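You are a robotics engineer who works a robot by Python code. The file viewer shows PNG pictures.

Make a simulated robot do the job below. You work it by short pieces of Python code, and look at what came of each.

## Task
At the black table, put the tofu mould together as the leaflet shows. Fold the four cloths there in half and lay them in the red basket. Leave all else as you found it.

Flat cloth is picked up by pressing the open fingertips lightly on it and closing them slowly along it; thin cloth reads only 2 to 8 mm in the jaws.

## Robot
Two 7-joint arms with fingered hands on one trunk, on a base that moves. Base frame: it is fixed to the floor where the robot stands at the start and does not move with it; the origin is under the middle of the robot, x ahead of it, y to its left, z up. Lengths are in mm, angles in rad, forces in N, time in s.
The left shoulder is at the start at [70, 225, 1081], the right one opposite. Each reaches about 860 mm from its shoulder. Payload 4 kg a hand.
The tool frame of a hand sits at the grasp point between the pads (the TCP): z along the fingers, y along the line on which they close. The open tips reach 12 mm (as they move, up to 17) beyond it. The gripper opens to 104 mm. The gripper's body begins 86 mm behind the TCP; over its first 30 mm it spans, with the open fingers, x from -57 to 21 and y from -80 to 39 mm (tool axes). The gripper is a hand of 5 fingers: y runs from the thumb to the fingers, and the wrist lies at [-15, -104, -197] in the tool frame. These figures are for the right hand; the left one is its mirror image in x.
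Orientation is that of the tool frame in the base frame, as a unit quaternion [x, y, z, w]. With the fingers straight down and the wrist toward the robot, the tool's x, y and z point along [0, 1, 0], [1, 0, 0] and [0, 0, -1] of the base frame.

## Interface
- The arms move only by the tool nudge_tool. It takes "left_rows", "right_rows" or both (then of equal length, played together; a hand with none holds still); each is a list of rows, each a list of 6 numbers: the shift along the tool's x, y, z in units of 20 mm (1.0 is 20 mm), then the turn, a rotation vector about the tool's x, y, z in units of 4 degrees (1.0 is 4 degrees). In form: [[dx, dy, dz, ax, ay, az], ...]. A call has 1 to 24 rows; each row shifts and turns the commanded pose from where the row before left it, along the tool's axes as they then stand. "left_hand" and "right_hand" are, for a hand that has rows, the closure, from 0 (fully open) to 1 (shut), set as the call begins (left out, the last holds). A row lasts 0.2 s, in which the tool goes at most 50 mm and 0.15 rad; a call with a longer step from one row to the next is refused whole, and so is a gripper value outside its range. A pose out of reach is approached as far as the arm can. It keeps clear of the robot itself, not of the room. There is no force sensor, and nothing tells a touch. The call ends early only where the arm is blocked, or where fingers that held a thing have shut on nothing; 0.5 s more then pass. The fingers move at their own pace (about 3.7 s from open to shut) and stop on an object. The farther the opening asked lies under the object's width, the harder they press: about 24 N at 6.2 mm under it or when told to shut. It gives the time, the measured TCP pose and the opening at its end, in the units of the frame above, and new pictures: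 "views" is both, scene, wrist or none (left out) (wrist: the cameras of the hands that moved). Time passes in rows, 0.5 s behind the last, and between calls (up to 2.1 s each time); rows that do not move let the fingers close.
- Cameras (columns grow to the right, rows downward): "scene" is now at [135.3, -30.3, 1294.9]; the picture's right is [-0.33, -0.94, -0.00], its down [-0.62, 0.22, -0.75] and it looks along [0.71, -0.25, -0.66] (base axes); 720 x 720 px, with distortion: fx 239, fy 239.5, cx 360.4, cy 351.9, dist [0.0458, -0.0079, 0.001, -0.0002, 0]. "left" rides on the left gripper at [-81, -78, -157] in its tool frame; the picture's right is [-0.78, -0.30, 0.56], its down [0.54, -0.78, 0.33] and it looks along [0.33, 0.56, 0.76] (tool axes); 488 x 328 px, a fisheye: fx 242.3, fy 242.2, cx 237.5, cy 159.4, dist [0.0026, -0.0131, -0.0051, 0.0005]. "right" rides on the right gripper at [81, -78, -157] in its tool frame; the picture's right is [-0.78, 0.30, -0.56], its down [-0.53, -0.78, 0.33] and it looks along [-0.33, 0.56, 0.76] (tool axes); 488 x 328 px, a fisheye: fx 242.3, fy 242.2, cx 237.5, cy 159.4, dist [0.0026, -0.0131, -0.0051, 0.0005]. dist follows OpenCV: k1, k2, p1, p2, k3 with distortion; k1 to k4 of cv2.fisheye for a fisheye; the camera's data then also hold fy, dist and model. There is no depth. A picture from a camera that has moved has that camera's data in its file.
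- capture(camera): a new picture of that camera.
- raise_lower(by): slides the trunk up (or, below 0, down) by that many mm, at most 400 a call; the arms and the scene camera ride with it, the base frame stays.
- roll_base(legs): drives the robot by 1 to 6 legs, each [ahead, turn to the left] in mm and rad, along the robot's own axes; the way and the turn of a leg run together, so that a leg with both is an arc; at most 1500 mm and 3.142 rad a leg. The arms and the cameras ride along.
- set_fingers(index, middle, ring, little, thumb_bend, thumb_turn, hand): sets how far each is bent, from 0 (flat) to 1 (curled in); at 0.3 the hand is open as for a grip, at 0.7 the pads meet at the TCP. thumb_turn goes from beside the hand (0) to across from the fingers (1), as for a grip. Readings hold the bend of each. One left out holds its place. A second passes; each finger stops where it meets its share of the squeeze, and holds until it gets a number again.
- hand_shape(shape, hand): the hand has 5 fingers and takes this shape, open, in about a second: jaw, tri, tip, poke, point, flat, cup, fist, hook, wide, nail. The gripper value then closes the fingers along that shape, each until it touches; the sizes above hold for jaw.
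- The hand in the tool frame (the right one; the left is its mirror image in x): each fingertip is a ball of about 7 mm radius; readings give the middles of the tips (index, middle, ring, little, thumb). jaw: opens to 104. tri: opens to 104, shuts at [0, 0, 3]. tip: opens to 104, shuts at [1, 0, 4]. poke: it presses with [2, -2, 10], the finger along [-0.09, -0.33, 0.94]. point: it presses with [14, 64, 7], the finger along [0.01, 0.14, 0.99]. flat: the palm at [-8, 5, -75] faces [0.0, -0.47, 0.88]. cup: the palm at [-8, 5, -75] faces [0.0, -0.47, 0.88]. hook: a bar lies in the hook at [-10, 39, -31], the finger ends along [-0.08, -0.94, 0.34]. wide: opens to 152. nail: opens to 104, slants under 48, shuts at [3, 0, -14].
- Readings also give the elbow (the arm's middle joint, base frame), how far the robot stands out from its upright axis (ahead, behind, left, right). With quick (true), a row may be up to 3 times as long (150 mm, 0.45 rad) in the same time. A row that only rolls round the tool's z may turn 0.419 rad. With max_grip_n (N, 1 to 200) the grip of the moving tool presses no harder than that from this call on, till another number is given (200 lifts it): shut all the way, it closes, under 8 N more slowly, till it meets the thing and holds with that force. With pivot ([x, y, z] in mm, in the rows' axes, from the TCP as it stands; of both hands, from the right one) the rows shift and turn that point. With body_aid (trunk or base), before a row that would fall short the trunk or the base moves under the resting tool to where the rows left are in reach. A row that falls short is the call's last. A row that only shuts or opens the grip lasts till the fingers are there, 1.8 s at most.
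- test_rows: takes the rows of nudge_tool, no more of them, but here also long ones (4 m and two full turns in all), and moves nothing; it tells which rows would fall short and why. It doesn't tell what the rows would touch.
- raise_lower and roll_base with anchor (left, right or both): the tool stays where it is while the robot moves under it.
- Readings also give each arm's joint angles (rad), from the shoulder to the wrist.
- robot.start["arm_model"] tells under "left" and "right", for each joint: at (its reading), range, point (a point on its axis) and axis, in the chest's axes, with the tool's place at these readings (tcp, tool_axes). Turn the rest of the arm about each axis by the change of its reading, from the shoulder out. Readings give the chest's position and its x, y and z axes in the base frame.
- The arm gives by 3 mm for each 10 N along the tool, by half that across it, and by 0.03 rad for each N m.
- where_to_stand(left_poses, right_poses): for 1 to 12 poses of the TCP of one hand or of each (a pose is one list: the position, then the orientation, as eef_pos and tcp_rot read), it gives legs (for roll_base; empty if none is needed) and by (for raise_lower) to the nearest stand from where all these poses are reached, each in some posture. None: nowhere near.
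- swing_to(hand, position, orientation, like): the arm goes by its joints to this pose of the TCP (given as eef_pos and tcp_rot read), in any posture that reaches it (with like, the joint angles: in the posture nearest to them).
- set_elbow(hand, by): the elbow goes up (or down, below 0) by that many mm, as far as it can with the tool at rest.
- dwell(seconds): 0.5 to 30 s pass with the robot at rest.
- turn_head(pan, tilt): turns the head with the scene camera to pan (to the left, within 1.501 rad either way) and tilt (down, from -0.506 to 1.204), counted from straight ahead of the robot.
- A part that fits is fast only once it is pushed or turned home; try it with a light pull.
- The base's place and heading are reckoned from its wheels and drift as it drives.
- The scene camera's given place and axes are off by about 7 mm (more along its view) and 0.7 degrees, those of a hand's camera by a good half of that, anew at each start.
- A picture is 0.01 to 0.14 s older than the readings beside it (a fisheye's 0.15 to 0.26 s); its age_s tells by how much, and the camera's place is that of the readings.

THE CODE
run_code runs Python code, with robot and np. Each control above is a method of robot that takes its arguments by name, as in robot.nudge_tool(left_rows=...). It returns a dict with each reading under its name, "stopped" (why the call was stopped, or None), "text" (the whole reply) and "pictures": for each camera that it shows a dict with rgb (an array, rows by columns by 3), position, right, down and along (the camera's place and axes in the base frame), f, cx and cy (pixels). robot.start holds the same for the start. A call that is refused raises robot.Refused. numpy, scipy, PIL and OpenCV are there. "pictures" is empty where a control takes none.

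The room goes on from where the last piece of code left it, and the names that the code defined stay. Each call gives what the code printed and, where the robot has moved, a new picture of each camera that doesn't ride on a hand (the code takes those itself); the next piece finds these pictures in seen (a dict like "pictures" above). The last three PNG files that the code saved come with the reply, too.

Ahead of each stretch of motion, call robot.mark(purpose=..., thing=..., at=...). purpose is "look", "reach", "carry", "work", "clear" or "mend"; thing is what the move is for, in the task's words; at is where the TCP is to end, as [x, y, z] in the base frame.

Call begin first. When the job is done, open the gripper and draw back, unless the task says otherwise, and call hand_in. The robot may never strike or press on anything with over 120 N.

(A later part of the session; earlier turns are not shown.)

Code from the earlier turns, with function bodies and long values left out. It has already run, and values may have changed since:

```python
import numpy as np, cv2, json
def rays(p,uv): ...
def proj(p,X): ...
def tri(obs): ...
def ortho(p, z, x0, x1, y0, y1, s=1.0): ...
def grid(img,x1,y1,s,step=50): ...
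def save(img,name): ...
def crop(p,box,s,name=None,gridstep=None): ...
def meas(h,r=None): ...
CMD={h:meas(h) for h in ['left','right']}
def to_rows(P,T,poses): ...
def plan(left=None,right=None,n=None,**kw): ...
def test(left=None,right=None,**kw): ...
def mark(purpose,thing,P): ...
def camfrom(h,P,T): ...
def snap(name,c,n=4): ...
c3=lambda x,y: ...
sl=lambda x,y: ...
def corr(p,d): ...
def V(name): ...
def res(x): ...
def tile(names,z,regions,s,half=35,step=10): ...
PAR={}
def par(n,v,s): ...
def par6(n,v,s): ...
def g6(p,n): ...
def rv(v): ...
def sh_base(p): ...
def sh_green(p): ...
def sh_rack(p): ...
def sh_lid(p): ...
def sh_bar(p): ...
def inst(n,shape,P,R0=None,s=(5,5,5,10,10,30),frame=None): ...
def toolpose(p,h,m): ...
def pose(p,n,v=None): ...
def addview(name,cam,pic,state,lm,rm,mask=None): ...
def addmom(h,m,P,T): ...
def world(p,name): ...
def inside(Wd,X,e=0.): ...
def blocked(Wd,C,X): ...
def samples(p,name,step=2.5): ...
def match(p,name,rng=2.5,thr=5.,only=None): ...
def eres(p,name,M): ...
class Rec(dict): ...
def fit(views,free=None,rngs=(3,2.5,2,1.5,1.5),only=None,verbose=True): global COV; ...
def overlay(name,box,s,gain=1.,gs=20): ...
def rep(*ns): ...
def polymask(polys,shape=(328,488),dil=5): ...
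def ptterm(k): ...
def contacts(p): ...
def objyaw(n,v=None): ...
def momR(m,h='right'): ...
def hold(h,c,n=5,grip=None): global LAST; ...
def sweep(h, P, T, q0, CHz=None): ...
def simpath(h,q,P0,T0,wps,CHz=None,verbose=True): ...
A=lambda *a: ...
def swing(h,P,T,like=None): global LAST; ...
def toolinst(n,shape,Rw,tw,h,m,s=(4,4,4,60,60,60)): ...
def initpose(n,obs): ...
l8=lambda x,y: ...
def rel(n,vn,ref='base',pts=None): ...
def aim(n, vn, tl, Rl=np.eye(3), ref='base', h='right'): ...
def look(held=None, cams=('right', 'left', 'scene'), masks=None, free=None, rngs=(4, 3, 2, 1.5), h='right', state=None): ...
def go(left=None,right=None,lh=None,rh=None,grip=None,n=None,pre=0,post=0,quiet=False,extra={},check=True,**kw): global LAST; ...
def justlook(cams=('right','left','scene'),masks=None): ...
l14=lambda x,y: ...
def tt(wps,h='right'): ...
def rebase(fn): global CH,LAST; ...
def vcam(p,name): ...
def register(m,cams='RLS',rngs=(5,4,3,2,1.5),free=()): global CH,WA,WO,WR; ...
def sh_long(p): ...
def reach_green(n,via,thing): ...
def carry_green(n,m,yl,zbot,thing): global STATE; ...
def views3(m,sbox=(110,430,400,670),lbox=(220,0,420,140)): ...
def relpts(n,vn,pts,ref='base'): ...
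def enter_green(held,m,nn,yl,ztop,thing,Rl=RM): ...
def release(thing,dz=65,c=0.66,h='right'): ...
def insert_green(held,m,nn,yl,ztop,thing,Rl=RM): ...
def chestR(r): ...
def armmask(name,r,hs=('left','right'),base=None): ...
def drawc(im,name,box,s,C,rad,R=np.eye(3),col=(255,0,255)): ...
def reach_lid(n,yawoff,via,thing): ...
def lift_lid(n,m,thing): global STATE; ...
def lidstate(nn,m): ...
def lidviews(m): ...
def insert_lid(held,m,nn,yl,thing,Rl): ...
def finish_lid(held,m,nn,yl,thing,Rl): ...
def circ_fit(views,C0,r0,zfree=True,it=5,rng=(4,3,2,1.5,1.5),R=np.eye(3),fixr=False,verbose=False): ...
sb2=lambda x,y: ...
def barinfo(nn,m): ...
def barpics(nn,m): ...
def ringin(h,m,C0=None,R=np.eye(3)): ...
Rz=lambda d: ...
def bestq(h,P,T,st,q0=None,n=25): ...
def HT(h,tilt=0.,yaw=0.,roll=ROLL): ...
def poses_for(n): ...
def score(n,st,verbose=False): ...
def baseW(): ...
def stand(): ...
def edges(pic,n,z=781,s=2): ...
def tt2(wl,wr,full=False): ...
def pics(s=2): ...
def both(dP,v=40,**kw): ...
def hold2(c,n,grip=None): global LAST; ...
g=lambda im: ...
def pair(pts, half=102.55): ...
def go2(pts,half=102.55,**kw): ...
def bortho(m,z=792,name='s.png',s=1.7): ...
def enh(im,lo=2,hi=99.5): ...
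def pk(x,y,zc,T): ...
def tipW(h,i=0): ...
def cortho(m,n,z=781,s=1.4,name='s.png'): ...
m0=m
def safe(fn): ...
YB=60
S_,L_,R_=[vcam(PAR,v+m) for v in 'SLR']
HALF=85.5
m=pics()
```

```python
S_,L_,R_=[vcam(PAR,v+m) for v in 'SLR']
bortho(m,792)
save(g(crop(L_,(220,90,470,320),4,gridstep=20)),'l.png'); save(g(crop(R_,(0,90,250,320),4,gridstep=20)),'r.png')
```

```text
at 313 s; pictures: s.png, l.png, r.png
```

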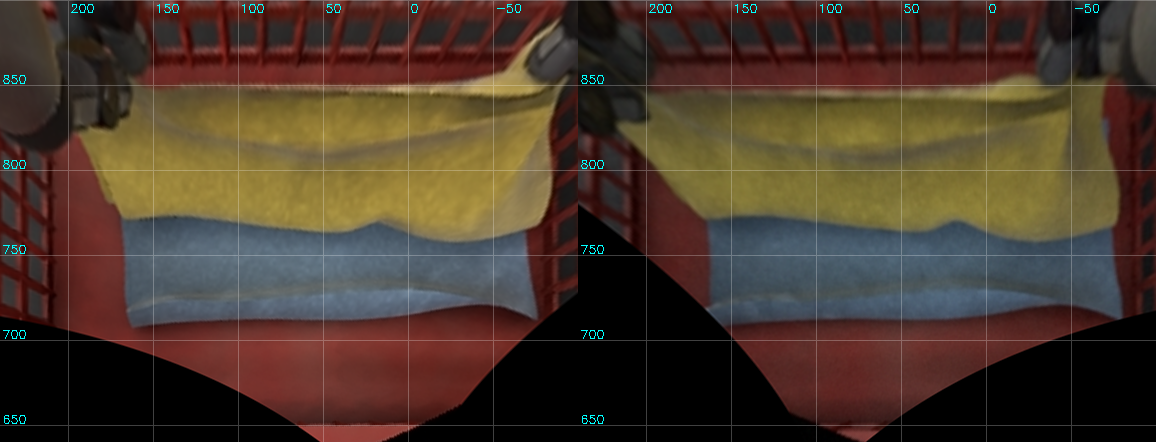

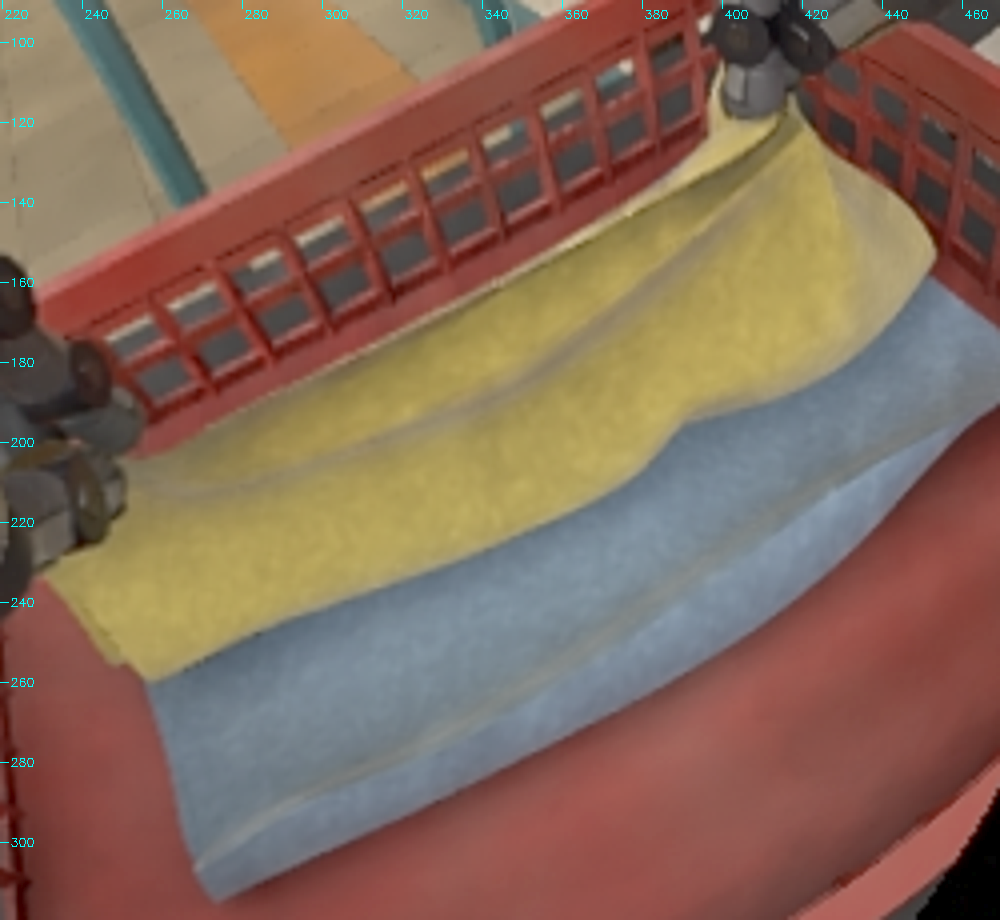

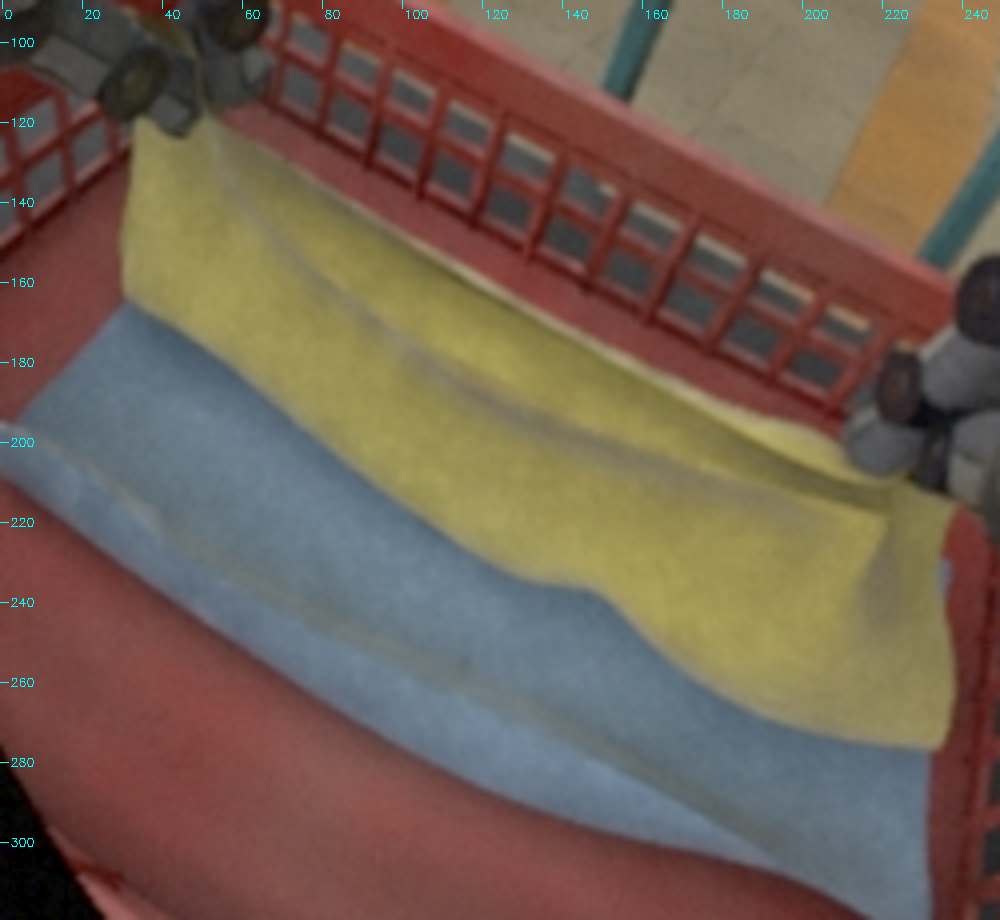

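```python
r=safe(lambda: go2([(735,YB,838,-10,0,12),(704,YB,818,0,0,10)],HALF,post=2))
m=pics(); bortho(m,792)
```

```text
t 315.0 stopped None
left P [705.8 147.  817.5] err [ 1.8  1.5 -0.5] rot err(deg,W) [0.08, -0.15, 0.09] open 4.3 q [1.02, -0.19, -1.45, 0.93, 0.43, -1.0, 1.34] elbow [ 437.  457. 1066.]
right P [705.4 -26.1 817.6] err [ 1.4 -0.6 -0.4] rot err(deg,W) [-0.26, 0.02, 0.08] open 0.0 q [1.49, 1.03, -2.2, 1.52, 0.83, -0.31, 1.28] elbow [ 391. -191. 1207.]
at 315 s; pictures: scene, l.png, r.png, s.png
```

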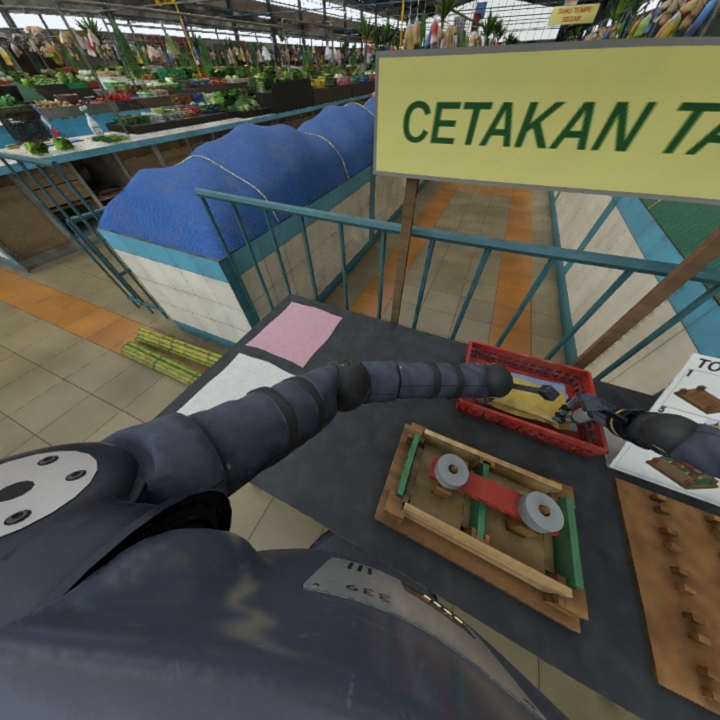

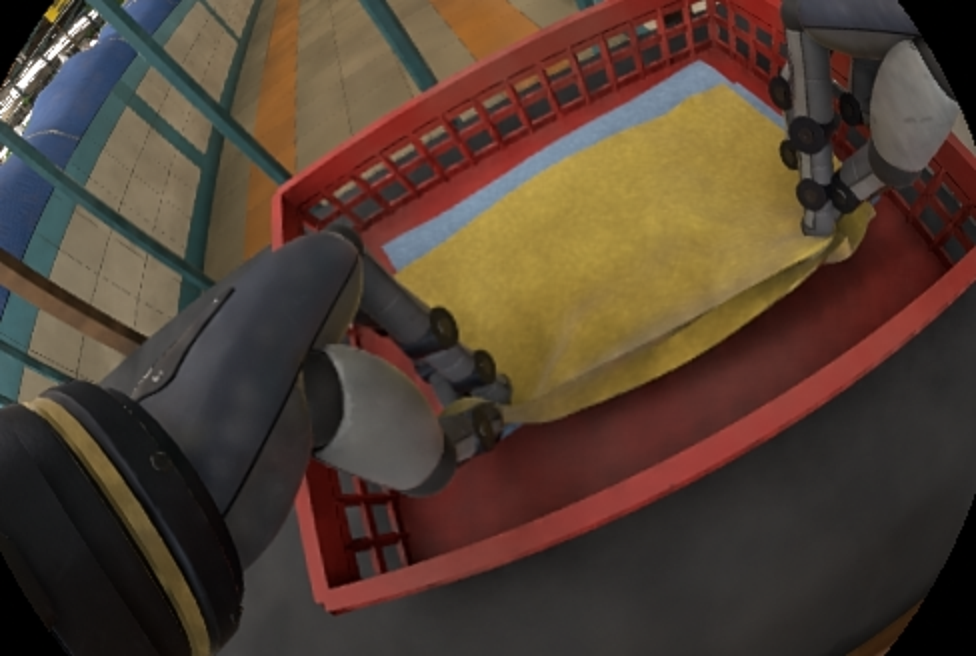

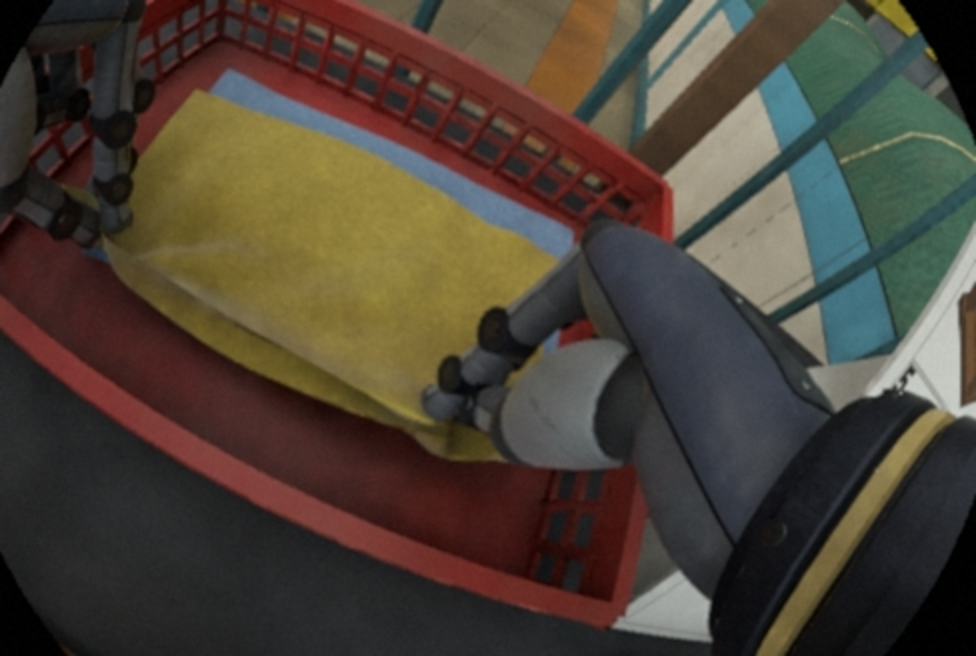

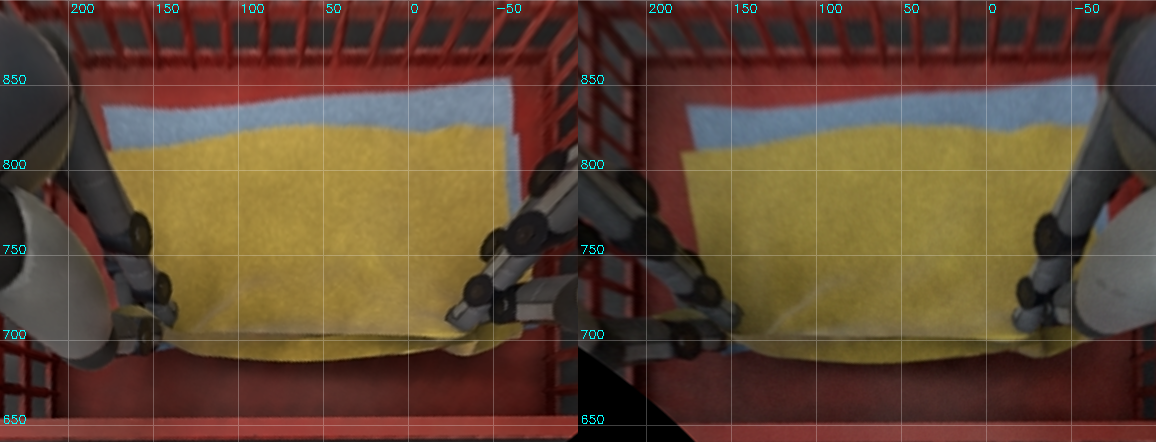

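```python
r=safe(lambda: go2([(690,YB,832,2,0,8),(677,YB,843,4,0,8)],HALF,post=2))
m=pics(); bortho(m,792)
```

```text
t 317.2 stopped None
left P [678.5 146.7 841.8] err [ 1.5  1.2 -1.2] rot err(deg,W) [-0.05, -0.38, -0.18] open 4.3 q [1.08, -0.13, -1.5, 1.09, 0.55, -1.11, 1.38] elbow [ 448.  474. 1082.]
right P [678.  -25.8 842.6] err [ 1.  -0.3 -0.4] rot err(deg,W) [-0.19, -0.02, -0.18] open 0.0 q [1.5, 1.13, -2.09, 1.64, 1.03, -0.46, 1.05] elbow [ 364. -209. 1213.]
at 317 s; pictures: scene, l.png, r.png, s.png
```

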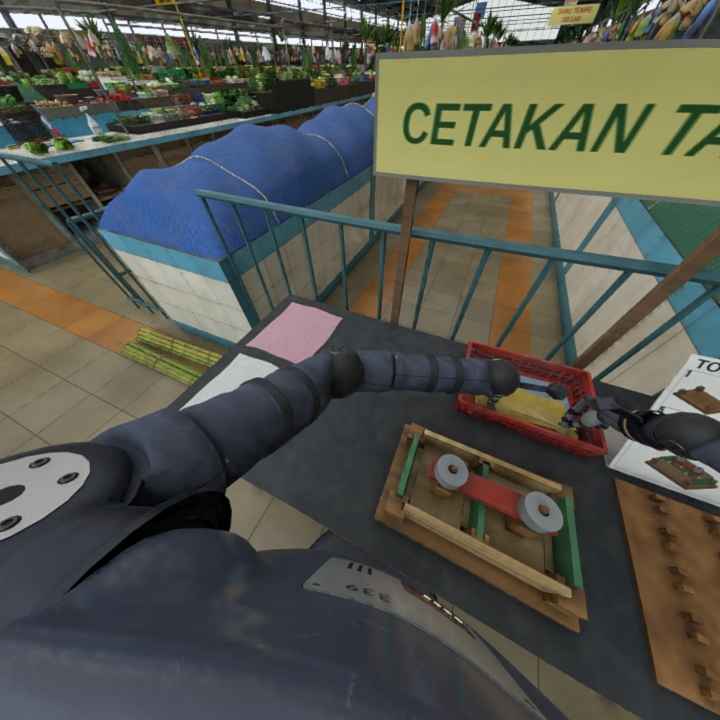

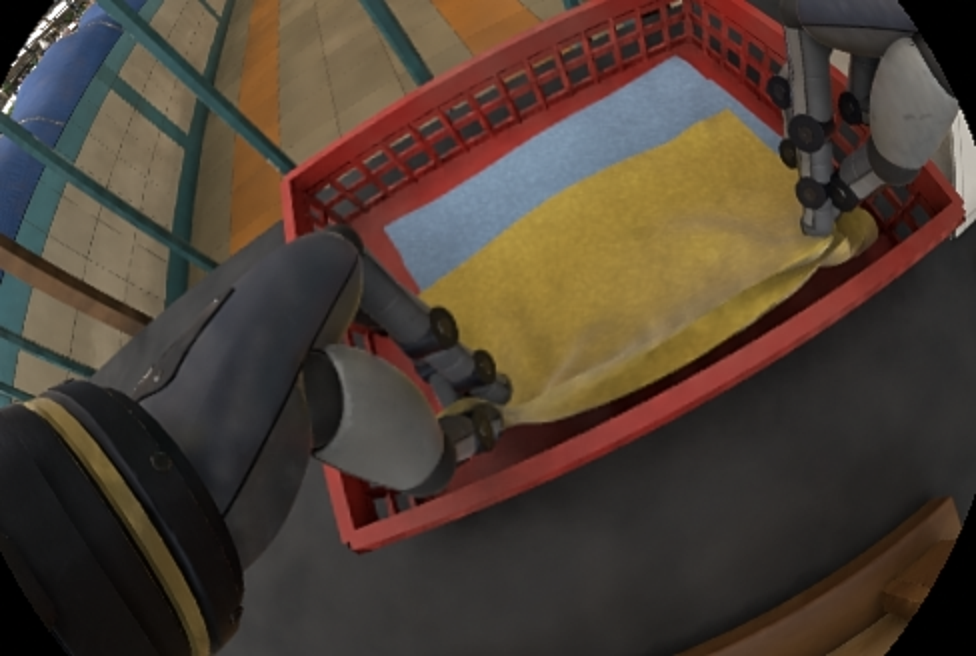

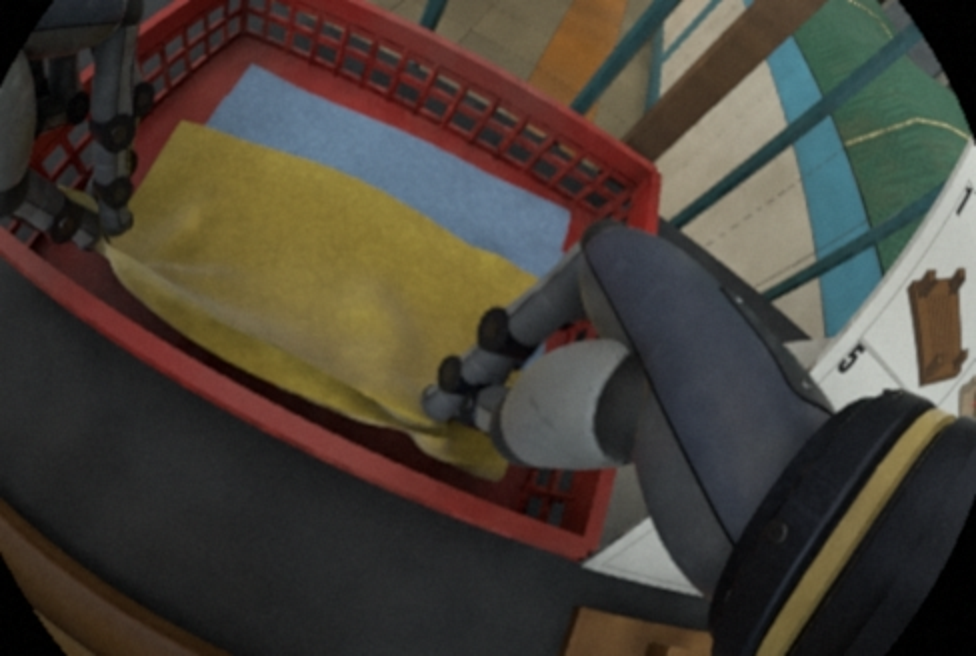

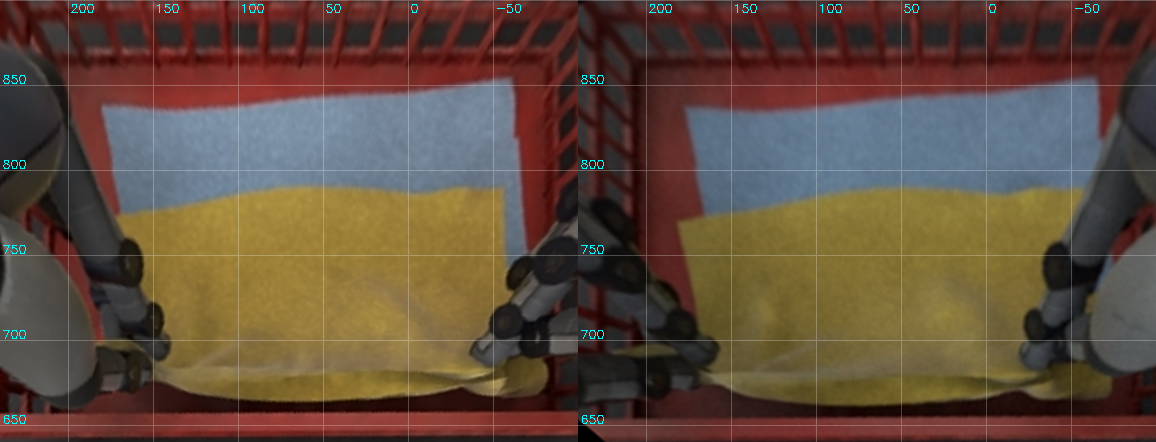

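```python
mark("mend","yellow cloth",A(846,YB-HALF,955))
r=safe(lambda: go2([(720,YB,905,-8,0,25),(790,YB,962,-27,0,25),(846,YB,955,-40,0,20)],HALF,post=3))
m=pics(); S_,L_,R_=[vcam(PAR,v+m) for v in 'SLR']
save(g(crop(L_,(220,90,470,320),4,gridstep=20)),'l.png'); save(g(crop(R_,(0,90,250,320),4,gridstep=20)),'r.png'); save(crop(S_,(480,310,620,420),7,gridstep=20),'s.png')
```

```text
t 320.6 stopped None
left P [847.6 146.1 954.7] err [ 1.6  0.6 -0.3] rot err(deg,W) [-0.06, -0.22, -0.17] open 4.3 q [1.18, -0.27, -1.59, 0.71, -0.25, -0.77, 1.83] elbow [ 454.  432. 1110.]
right P [846.3 -25.8 955.1] err [ 0.3 -0.3  0.1] rot err(deg,W) [-0.03, 0.22, 0.1] open 0.0 q [0.92, 1.0, -1.21, 1.39, -0.41, -0.27, 1.89] elbow [ 365. -187. 1119.]
at 321 s; pictures: scene, l.png, r.png, s.png
```

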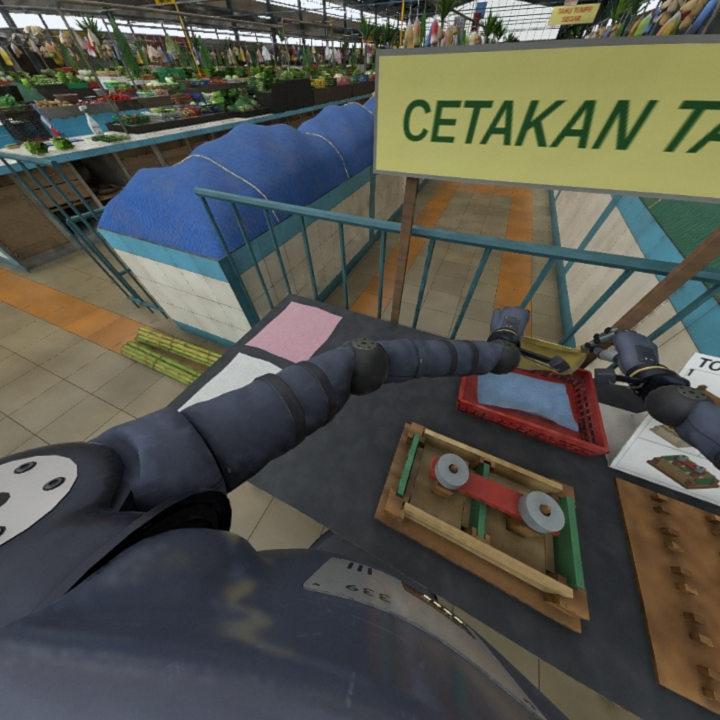

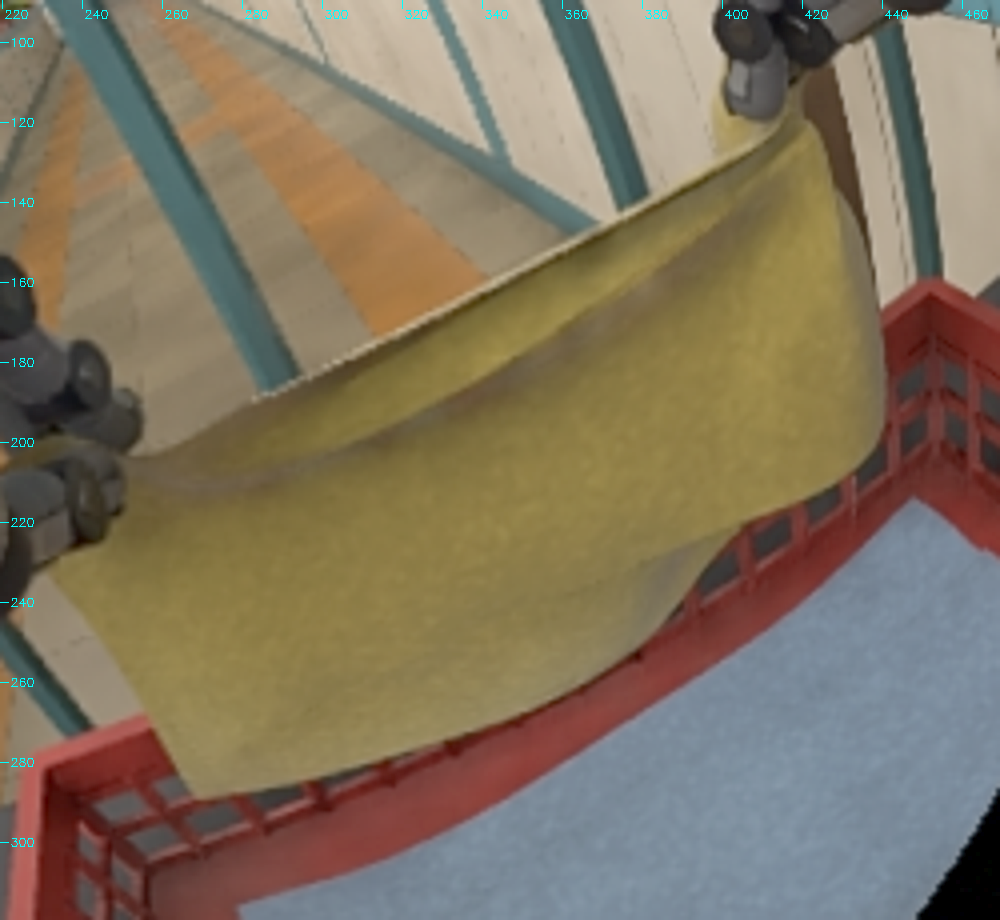

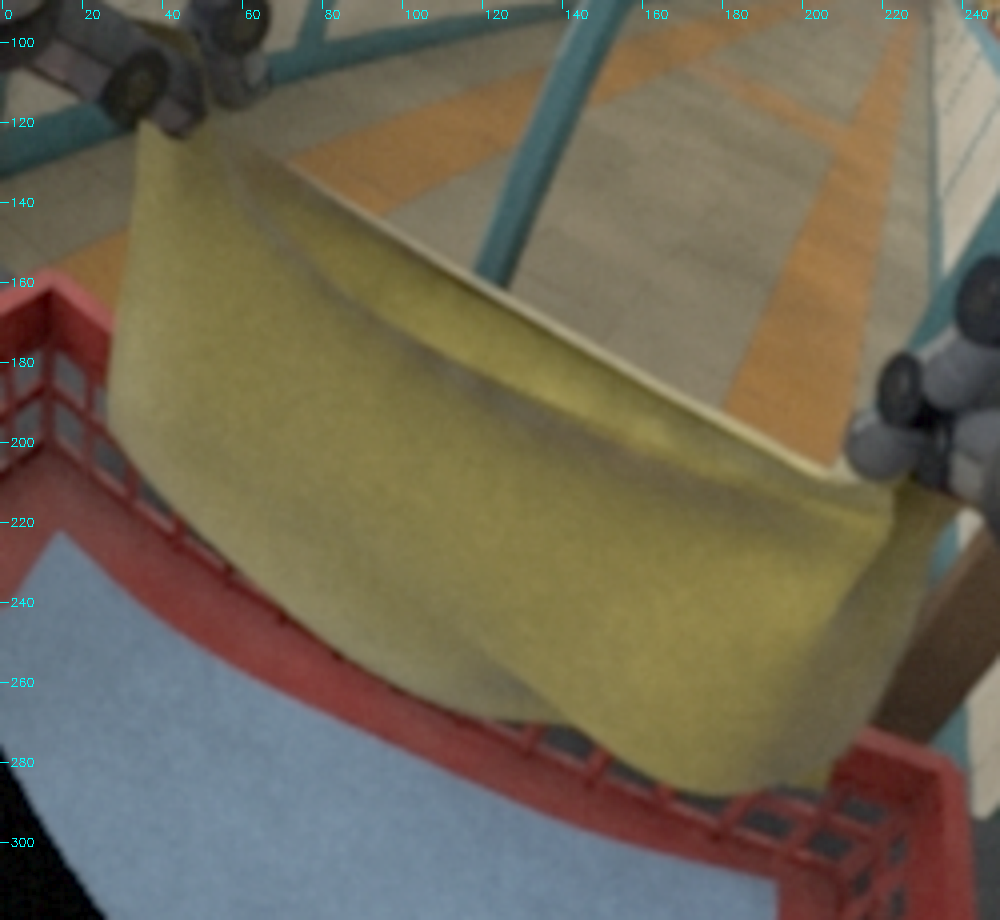

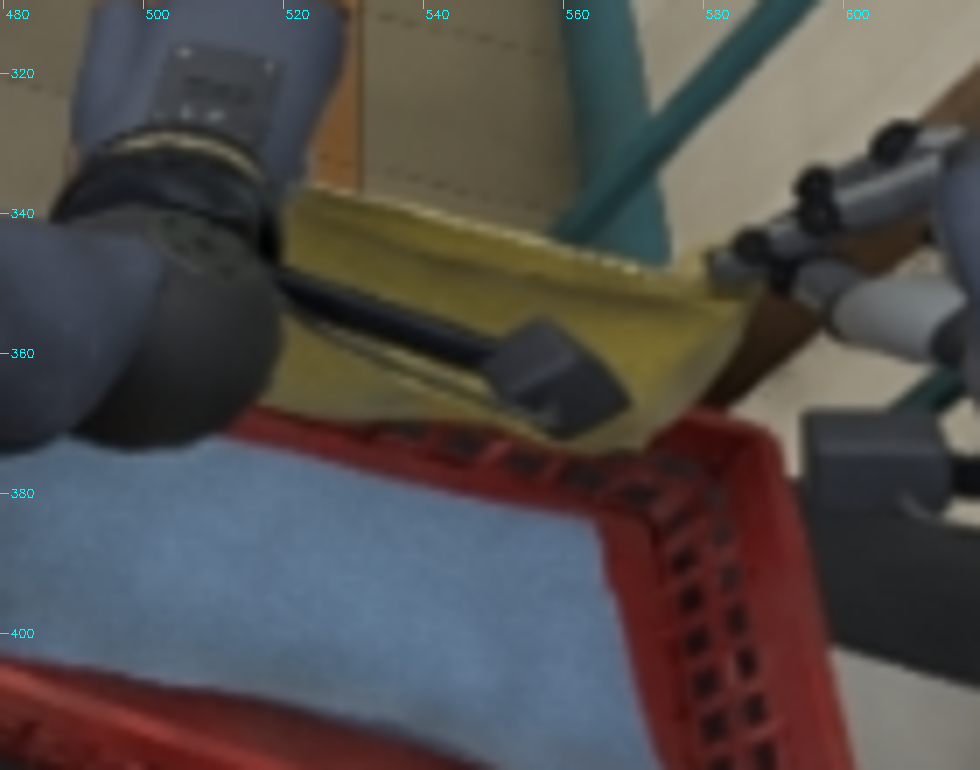

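```python
def along(c,uv,c2,xs=np.arange(790,910,10)):
    d=rays(c,[A(*uv)])[0]; X=c['position']+d*((xs-c['position'][0])/d[0])[:,None]; return X,proj(c2,X)
box=(480,310,620,420); im=crop(S_,box,7,gridstep=20)
for k,(c,uv) in enumerate([(L_,(267.5,288.5)),(L_,(320,278)),(L_,(365,261)),(L_,(395,224)),(L_,(430,209)),(R_,(180,287)),(R_,(205,286)),(R_,(120,269))]):
    X,u=along(c,uv,S_); print(k,uv,[(int(p[0]),int(p[1]),int(p[2])) for p in X[::2]])
    for p,q in zip(X,u):
        pt=tuple(int(v) for v in (q+.5-box[:2])*7); cv2.circle(im,pt,2,(255,0,255) if p[0]!=850 else (0,255,255),-1)
    cv2.putText(im,str(k),tuple(int(v) for v in (u[0]+.5-box[:2])*7),0,.5,(255,255,255),1)
save(im,'s.png')
save(np.hstack([grid(ortho(c,789,640,900,-100,240,1.7),900,240,1.7) for c in (S_,L_)]),'l.png')
```

```text
0 (267.5, 288.5) [(790, 146, 904), (810, 155, 882), (830, 164, 860), (850, 173, 839), (870, 182, 817), (890, 191, 795)]
1 (320, 278) [(790, 110, 893), (810, 113, 870), (830, 115, 846), (850, 118, 822), (870, 120, 798), (890, 123, 774)]
2 (365, 261) [(790, 75, 888), (810, 72, 863), (830, 69, 839), (850, 65, 814), (870, 62, 789), (890, 59, 764)]
3 (395, 224) [(790, 47, 907), (810, 39, 886), (830, 30, 864), (850, 22, 843), (870, 14, 822), (890, 6, 800)]
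4 (430, 209) [(790, 15, 899), (810, 1, 877), (830, -11, 854), (850, -25, 831), (870, -39, 808), (890, -52, 785)]
5 (180, 287) [(790, -13, 906), (810, -20, 882), (830, -26, 859), (850, -32, 835), (870, -38, 812), (890, -44, 788)]
6 (205, 286) [(790, -27, 916), (810, -36, 895), (830, -44, 873), (850, -53, 851), (870, -62, 830), (890, -70, 808)]
7 (120, 269) [(790, 27, 896), (810, 29, 871), (830, 30, 846), (850, 32, 820), (870, 33, 795), (890, 35, 770)]
at 321 s; pictures: s.png, l.png
```

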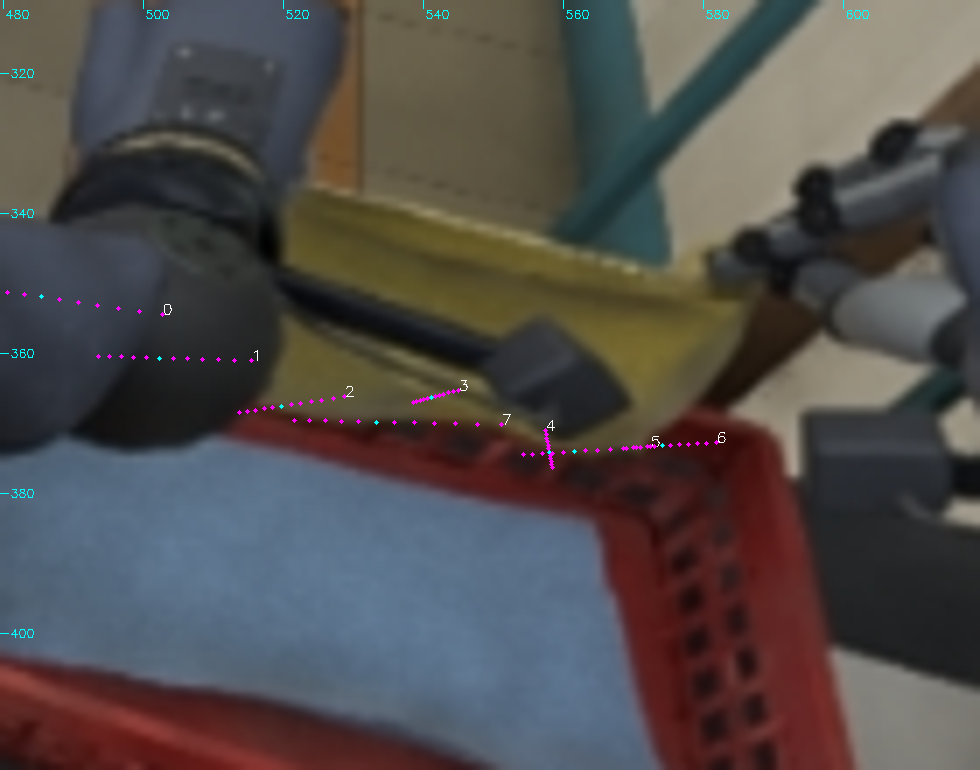

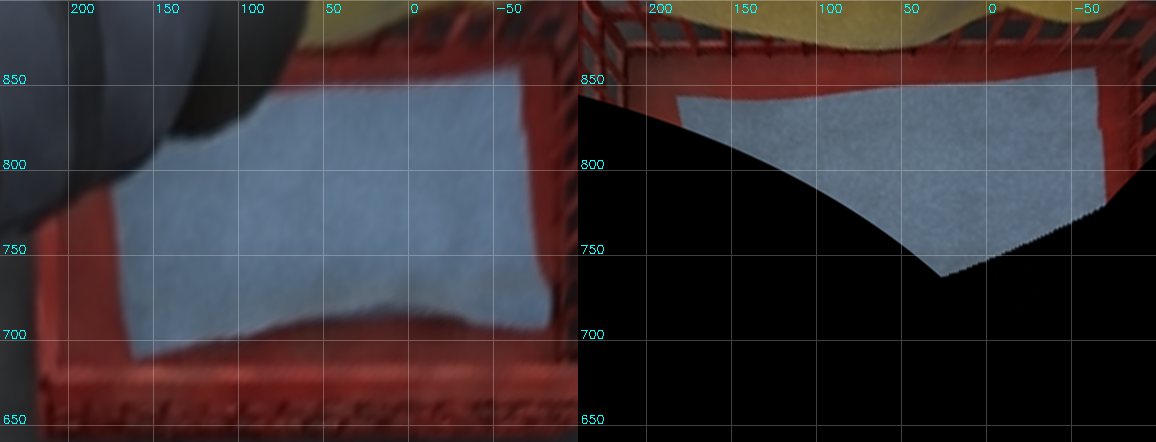

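```python
ROLL=12.5; HALF=81; YT=500
mark("mend","yellow cloth",A(740,YT-HALF,805))
r=safe(lambda: go2([(825,YB,1012,-35,0,25),(770,220,1015,-24,0),(660,430,1000,-8,0),(610,YT,975,-3,0,25),(606,YT,940,-3,0,15)],HALF,post=3))
m=pics(); S_,L_,R_=[vcam(PAR,v+m) for v in 'SLR']
save(crop(S_,(270,300,450,440),5.5,gridstep=20),'s.png')
```

```text
t 325.5 stopped None
left P [607.6 582.7 939.4] err [ 1.6  1.7 -0.6] rot err(deg,W) [0.17, -0.1, -0.04] open 4.3 q [1.25, 1.24, -1.55, 2.03, 0.87, -0.76, 1.06] elbow [ 259.  832. 1191.]
right P [606.2 419.2 939.4] err [ 0.2  0.2 -0.6] rot err(deg,W) [-0.05, -0.0, -0.14] open 0.0 q [1.37, 0.18, -1.69, 1.78, 0.61, -1.4, 1.88] elbow [ 512.   54. 1161.]
at 327 s; pictures: scene, l.png, r.png, s.png
```

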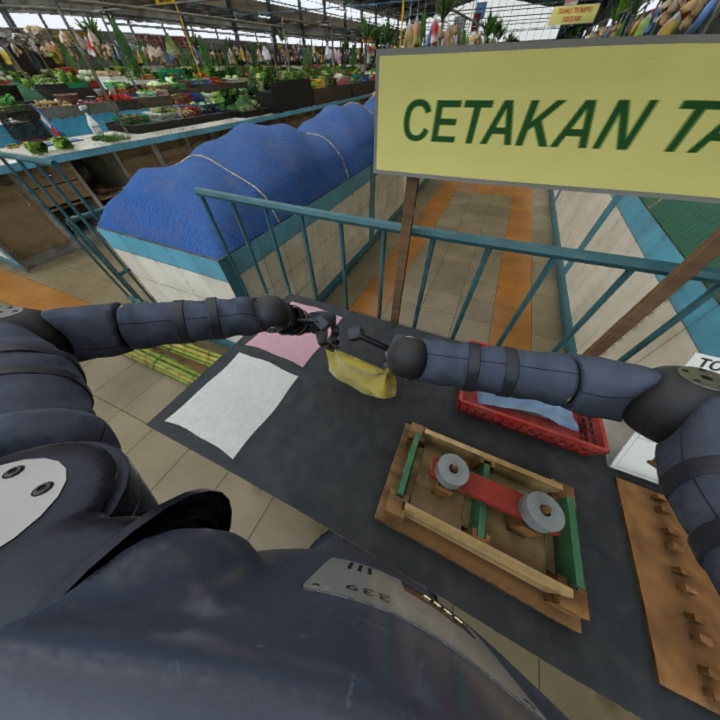

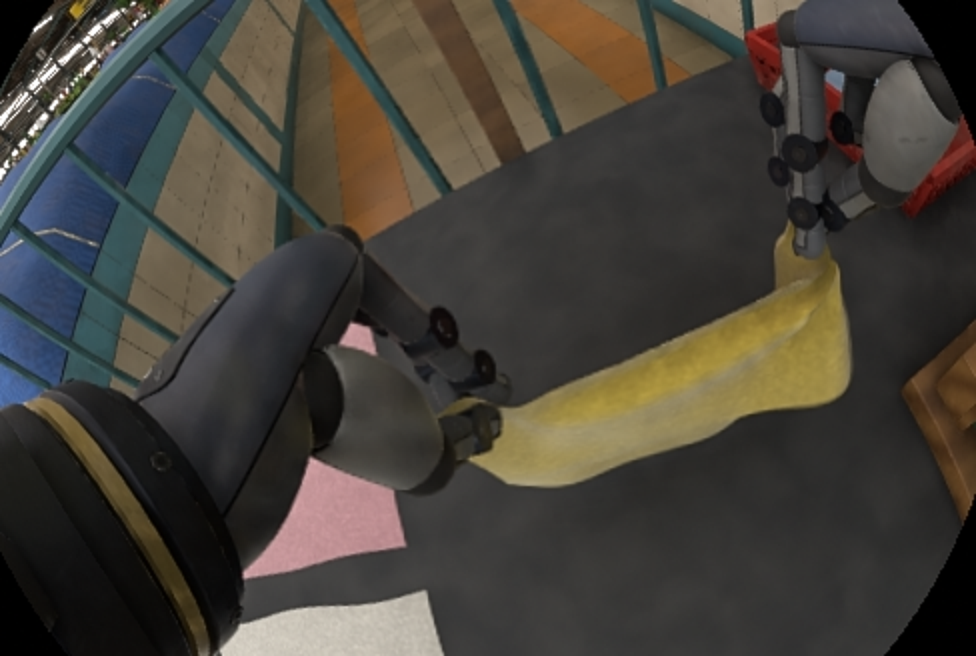

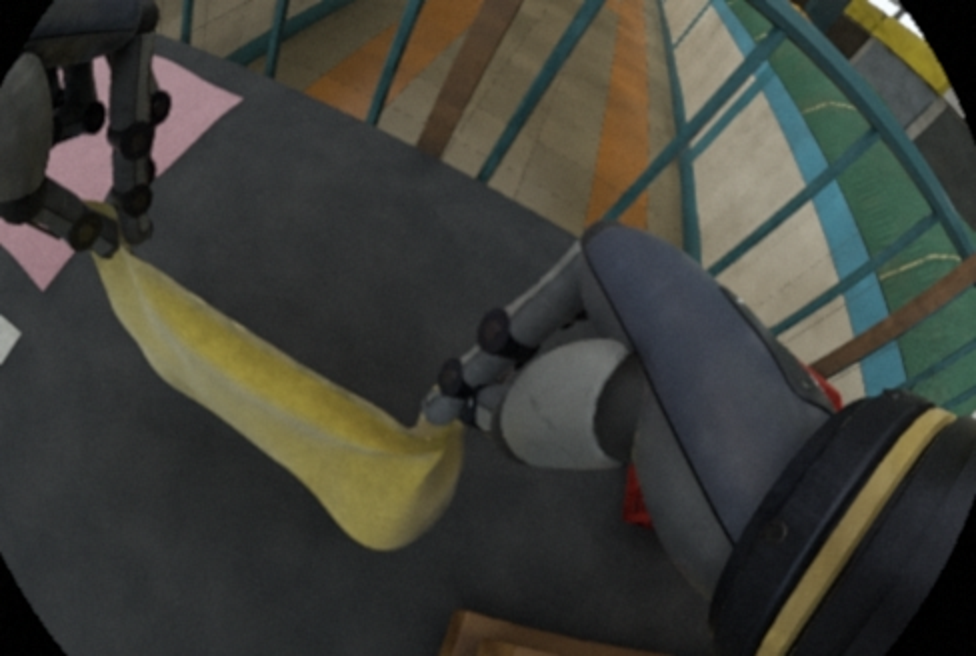

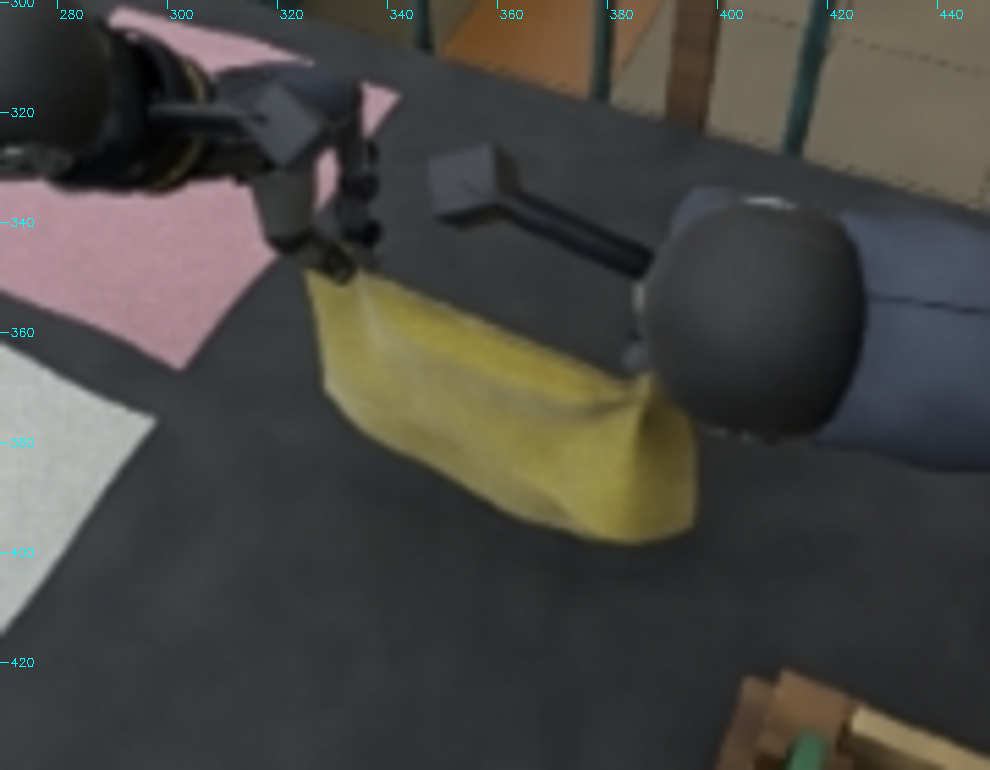

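```python
import inspect
print(CMD)
print({h:meas(h) for h in ('left','right')})
m=pics()
S=robot.capture(camera='scene')
from PIL import Image
pic=S['pictures']['scene'] if 'pictures' in S else S
Image.fromarray(pic['rgb']).resize((1080,1080)).save('s.png')
```

```text
{'left': (array([606., 581., 940.]), array([[ 0. ,  1. ,  0.1],
       [ 1. ,  0. , -0.2],
       [-0.2,  0.1, -1. ]])), 'right': (array([606., 419., 940.]), array([[-0. ,  1. ,  0.1],
       [ 1. , -0. ,  0.2],
       [ 0.2,  0.1, -1. ]]))}
{'left': (array([607.6, 582.7, 939.4]), array([[ 0. ,  1. ,  0.1],
       [ 1. , -0. , -0.2],
       [-0.2,  0.1, -1. ]])), 'right': (array([606.2, 419.2, 939.4]), array([[-0. ,  1. ,  0.1],
       [ 1. , -0. ,  0.2],
       [ 0.2,  0.1, -1. ]]))}
at 327 s; pictures: l.png, r.png, s.png
```

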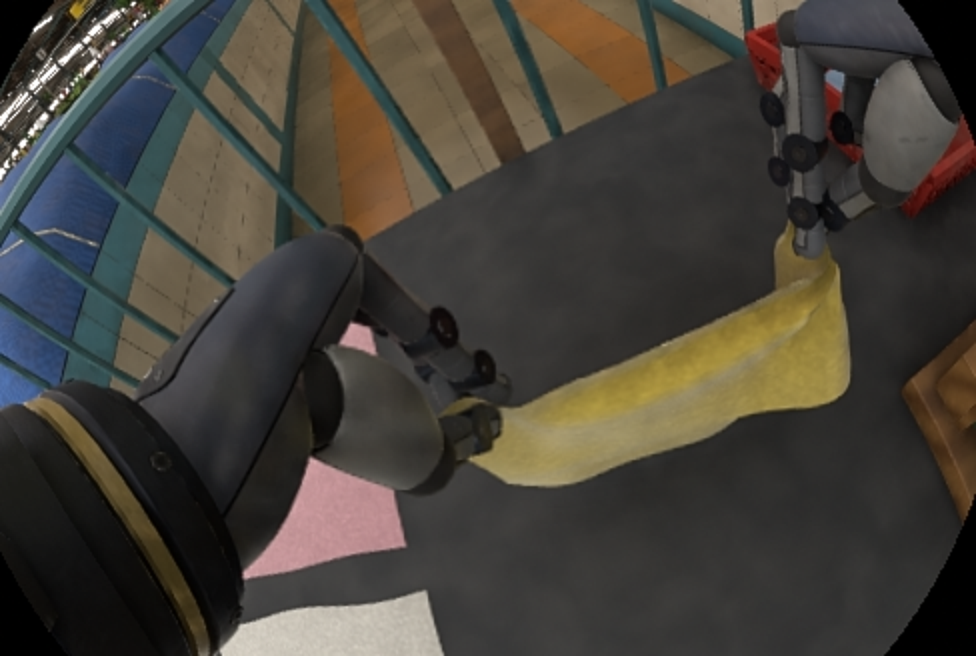

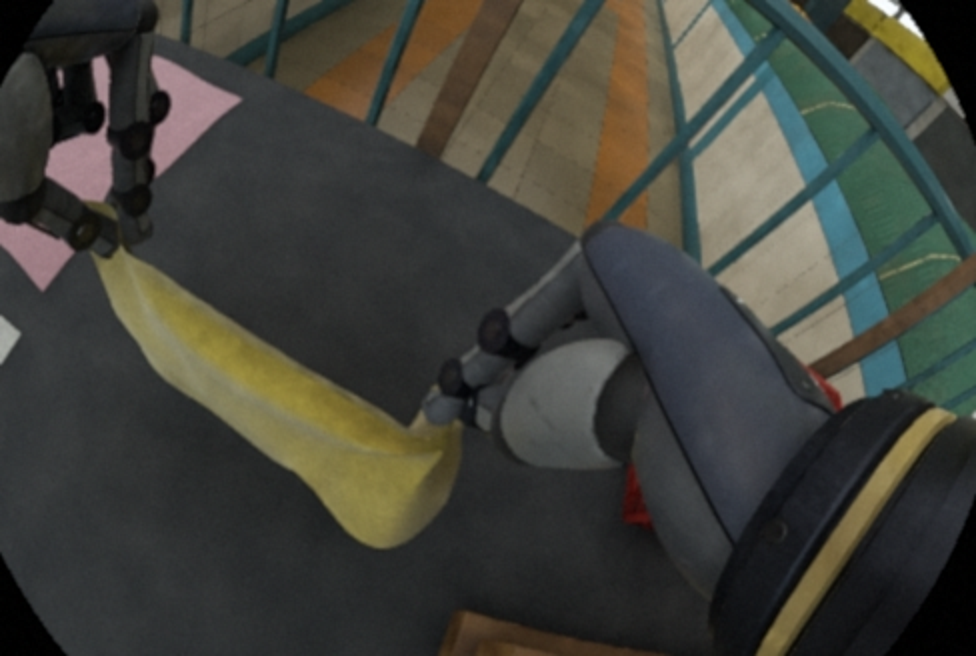

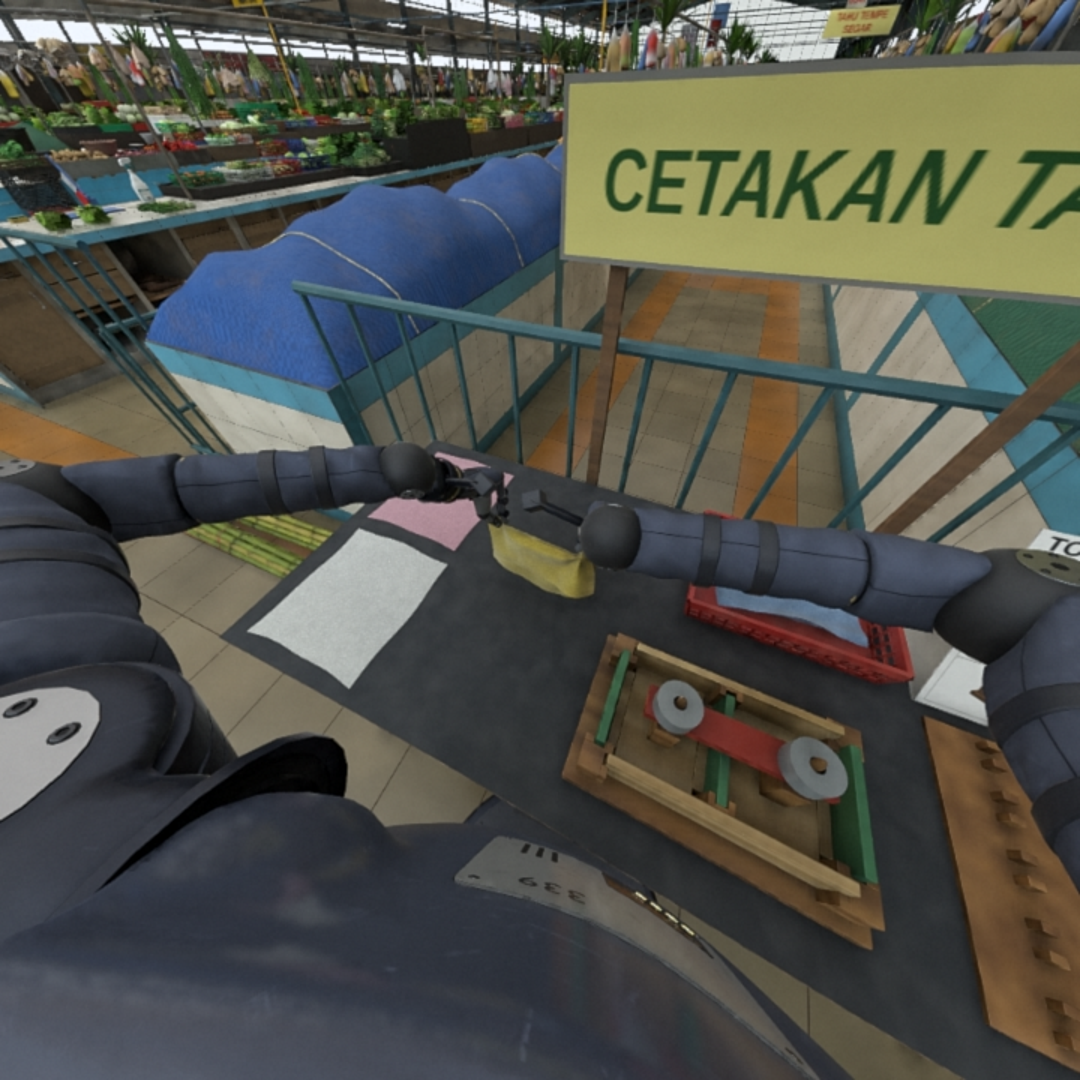

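```python
ROLL=12.5; HALF=81
mark('mend','yellow cloth',A(622,YT,903))
go2([(607,YT,926,-3,0,60),(624,YT,903,-3,0,50)],HALF,post=2)
m=pics()
def tortho(m,z=781,x0=520,x1=780,y0=350,y1=660,s=1.6,name='s.png'):
    save(np.hstack([grid(ortho(vcam(PAR,v+m),z,x0,x1,y0,y1,s),x1,y1,s) for v in 'LSR']),name)
tortho(m)
```

```text
t 327.8 stopped None
left P [626.6 582.6 902.2] err [ 2.6  1.6 -0.8] rot err(deg,W) [0.17, -0.1, -0.04] open 4.3 q [1.18, 1.16, -1.56, 1.92, 0.81, -0.69, 1.08] elbow [ 277.  822. 1174.]
right P [624.8 418.  902.5] err [ 0.8 -1.  -0.5] rot err(deg,W) [-0.05, -0.0, -0.14] open 0.0 q [1.31, 0.17, -1.72, 1.68, 0.55, -1.31, 1.86] elbow [ 507.   55. 1141.]
at 329 s; pictures: scene, l.png, r.png, s.png
```

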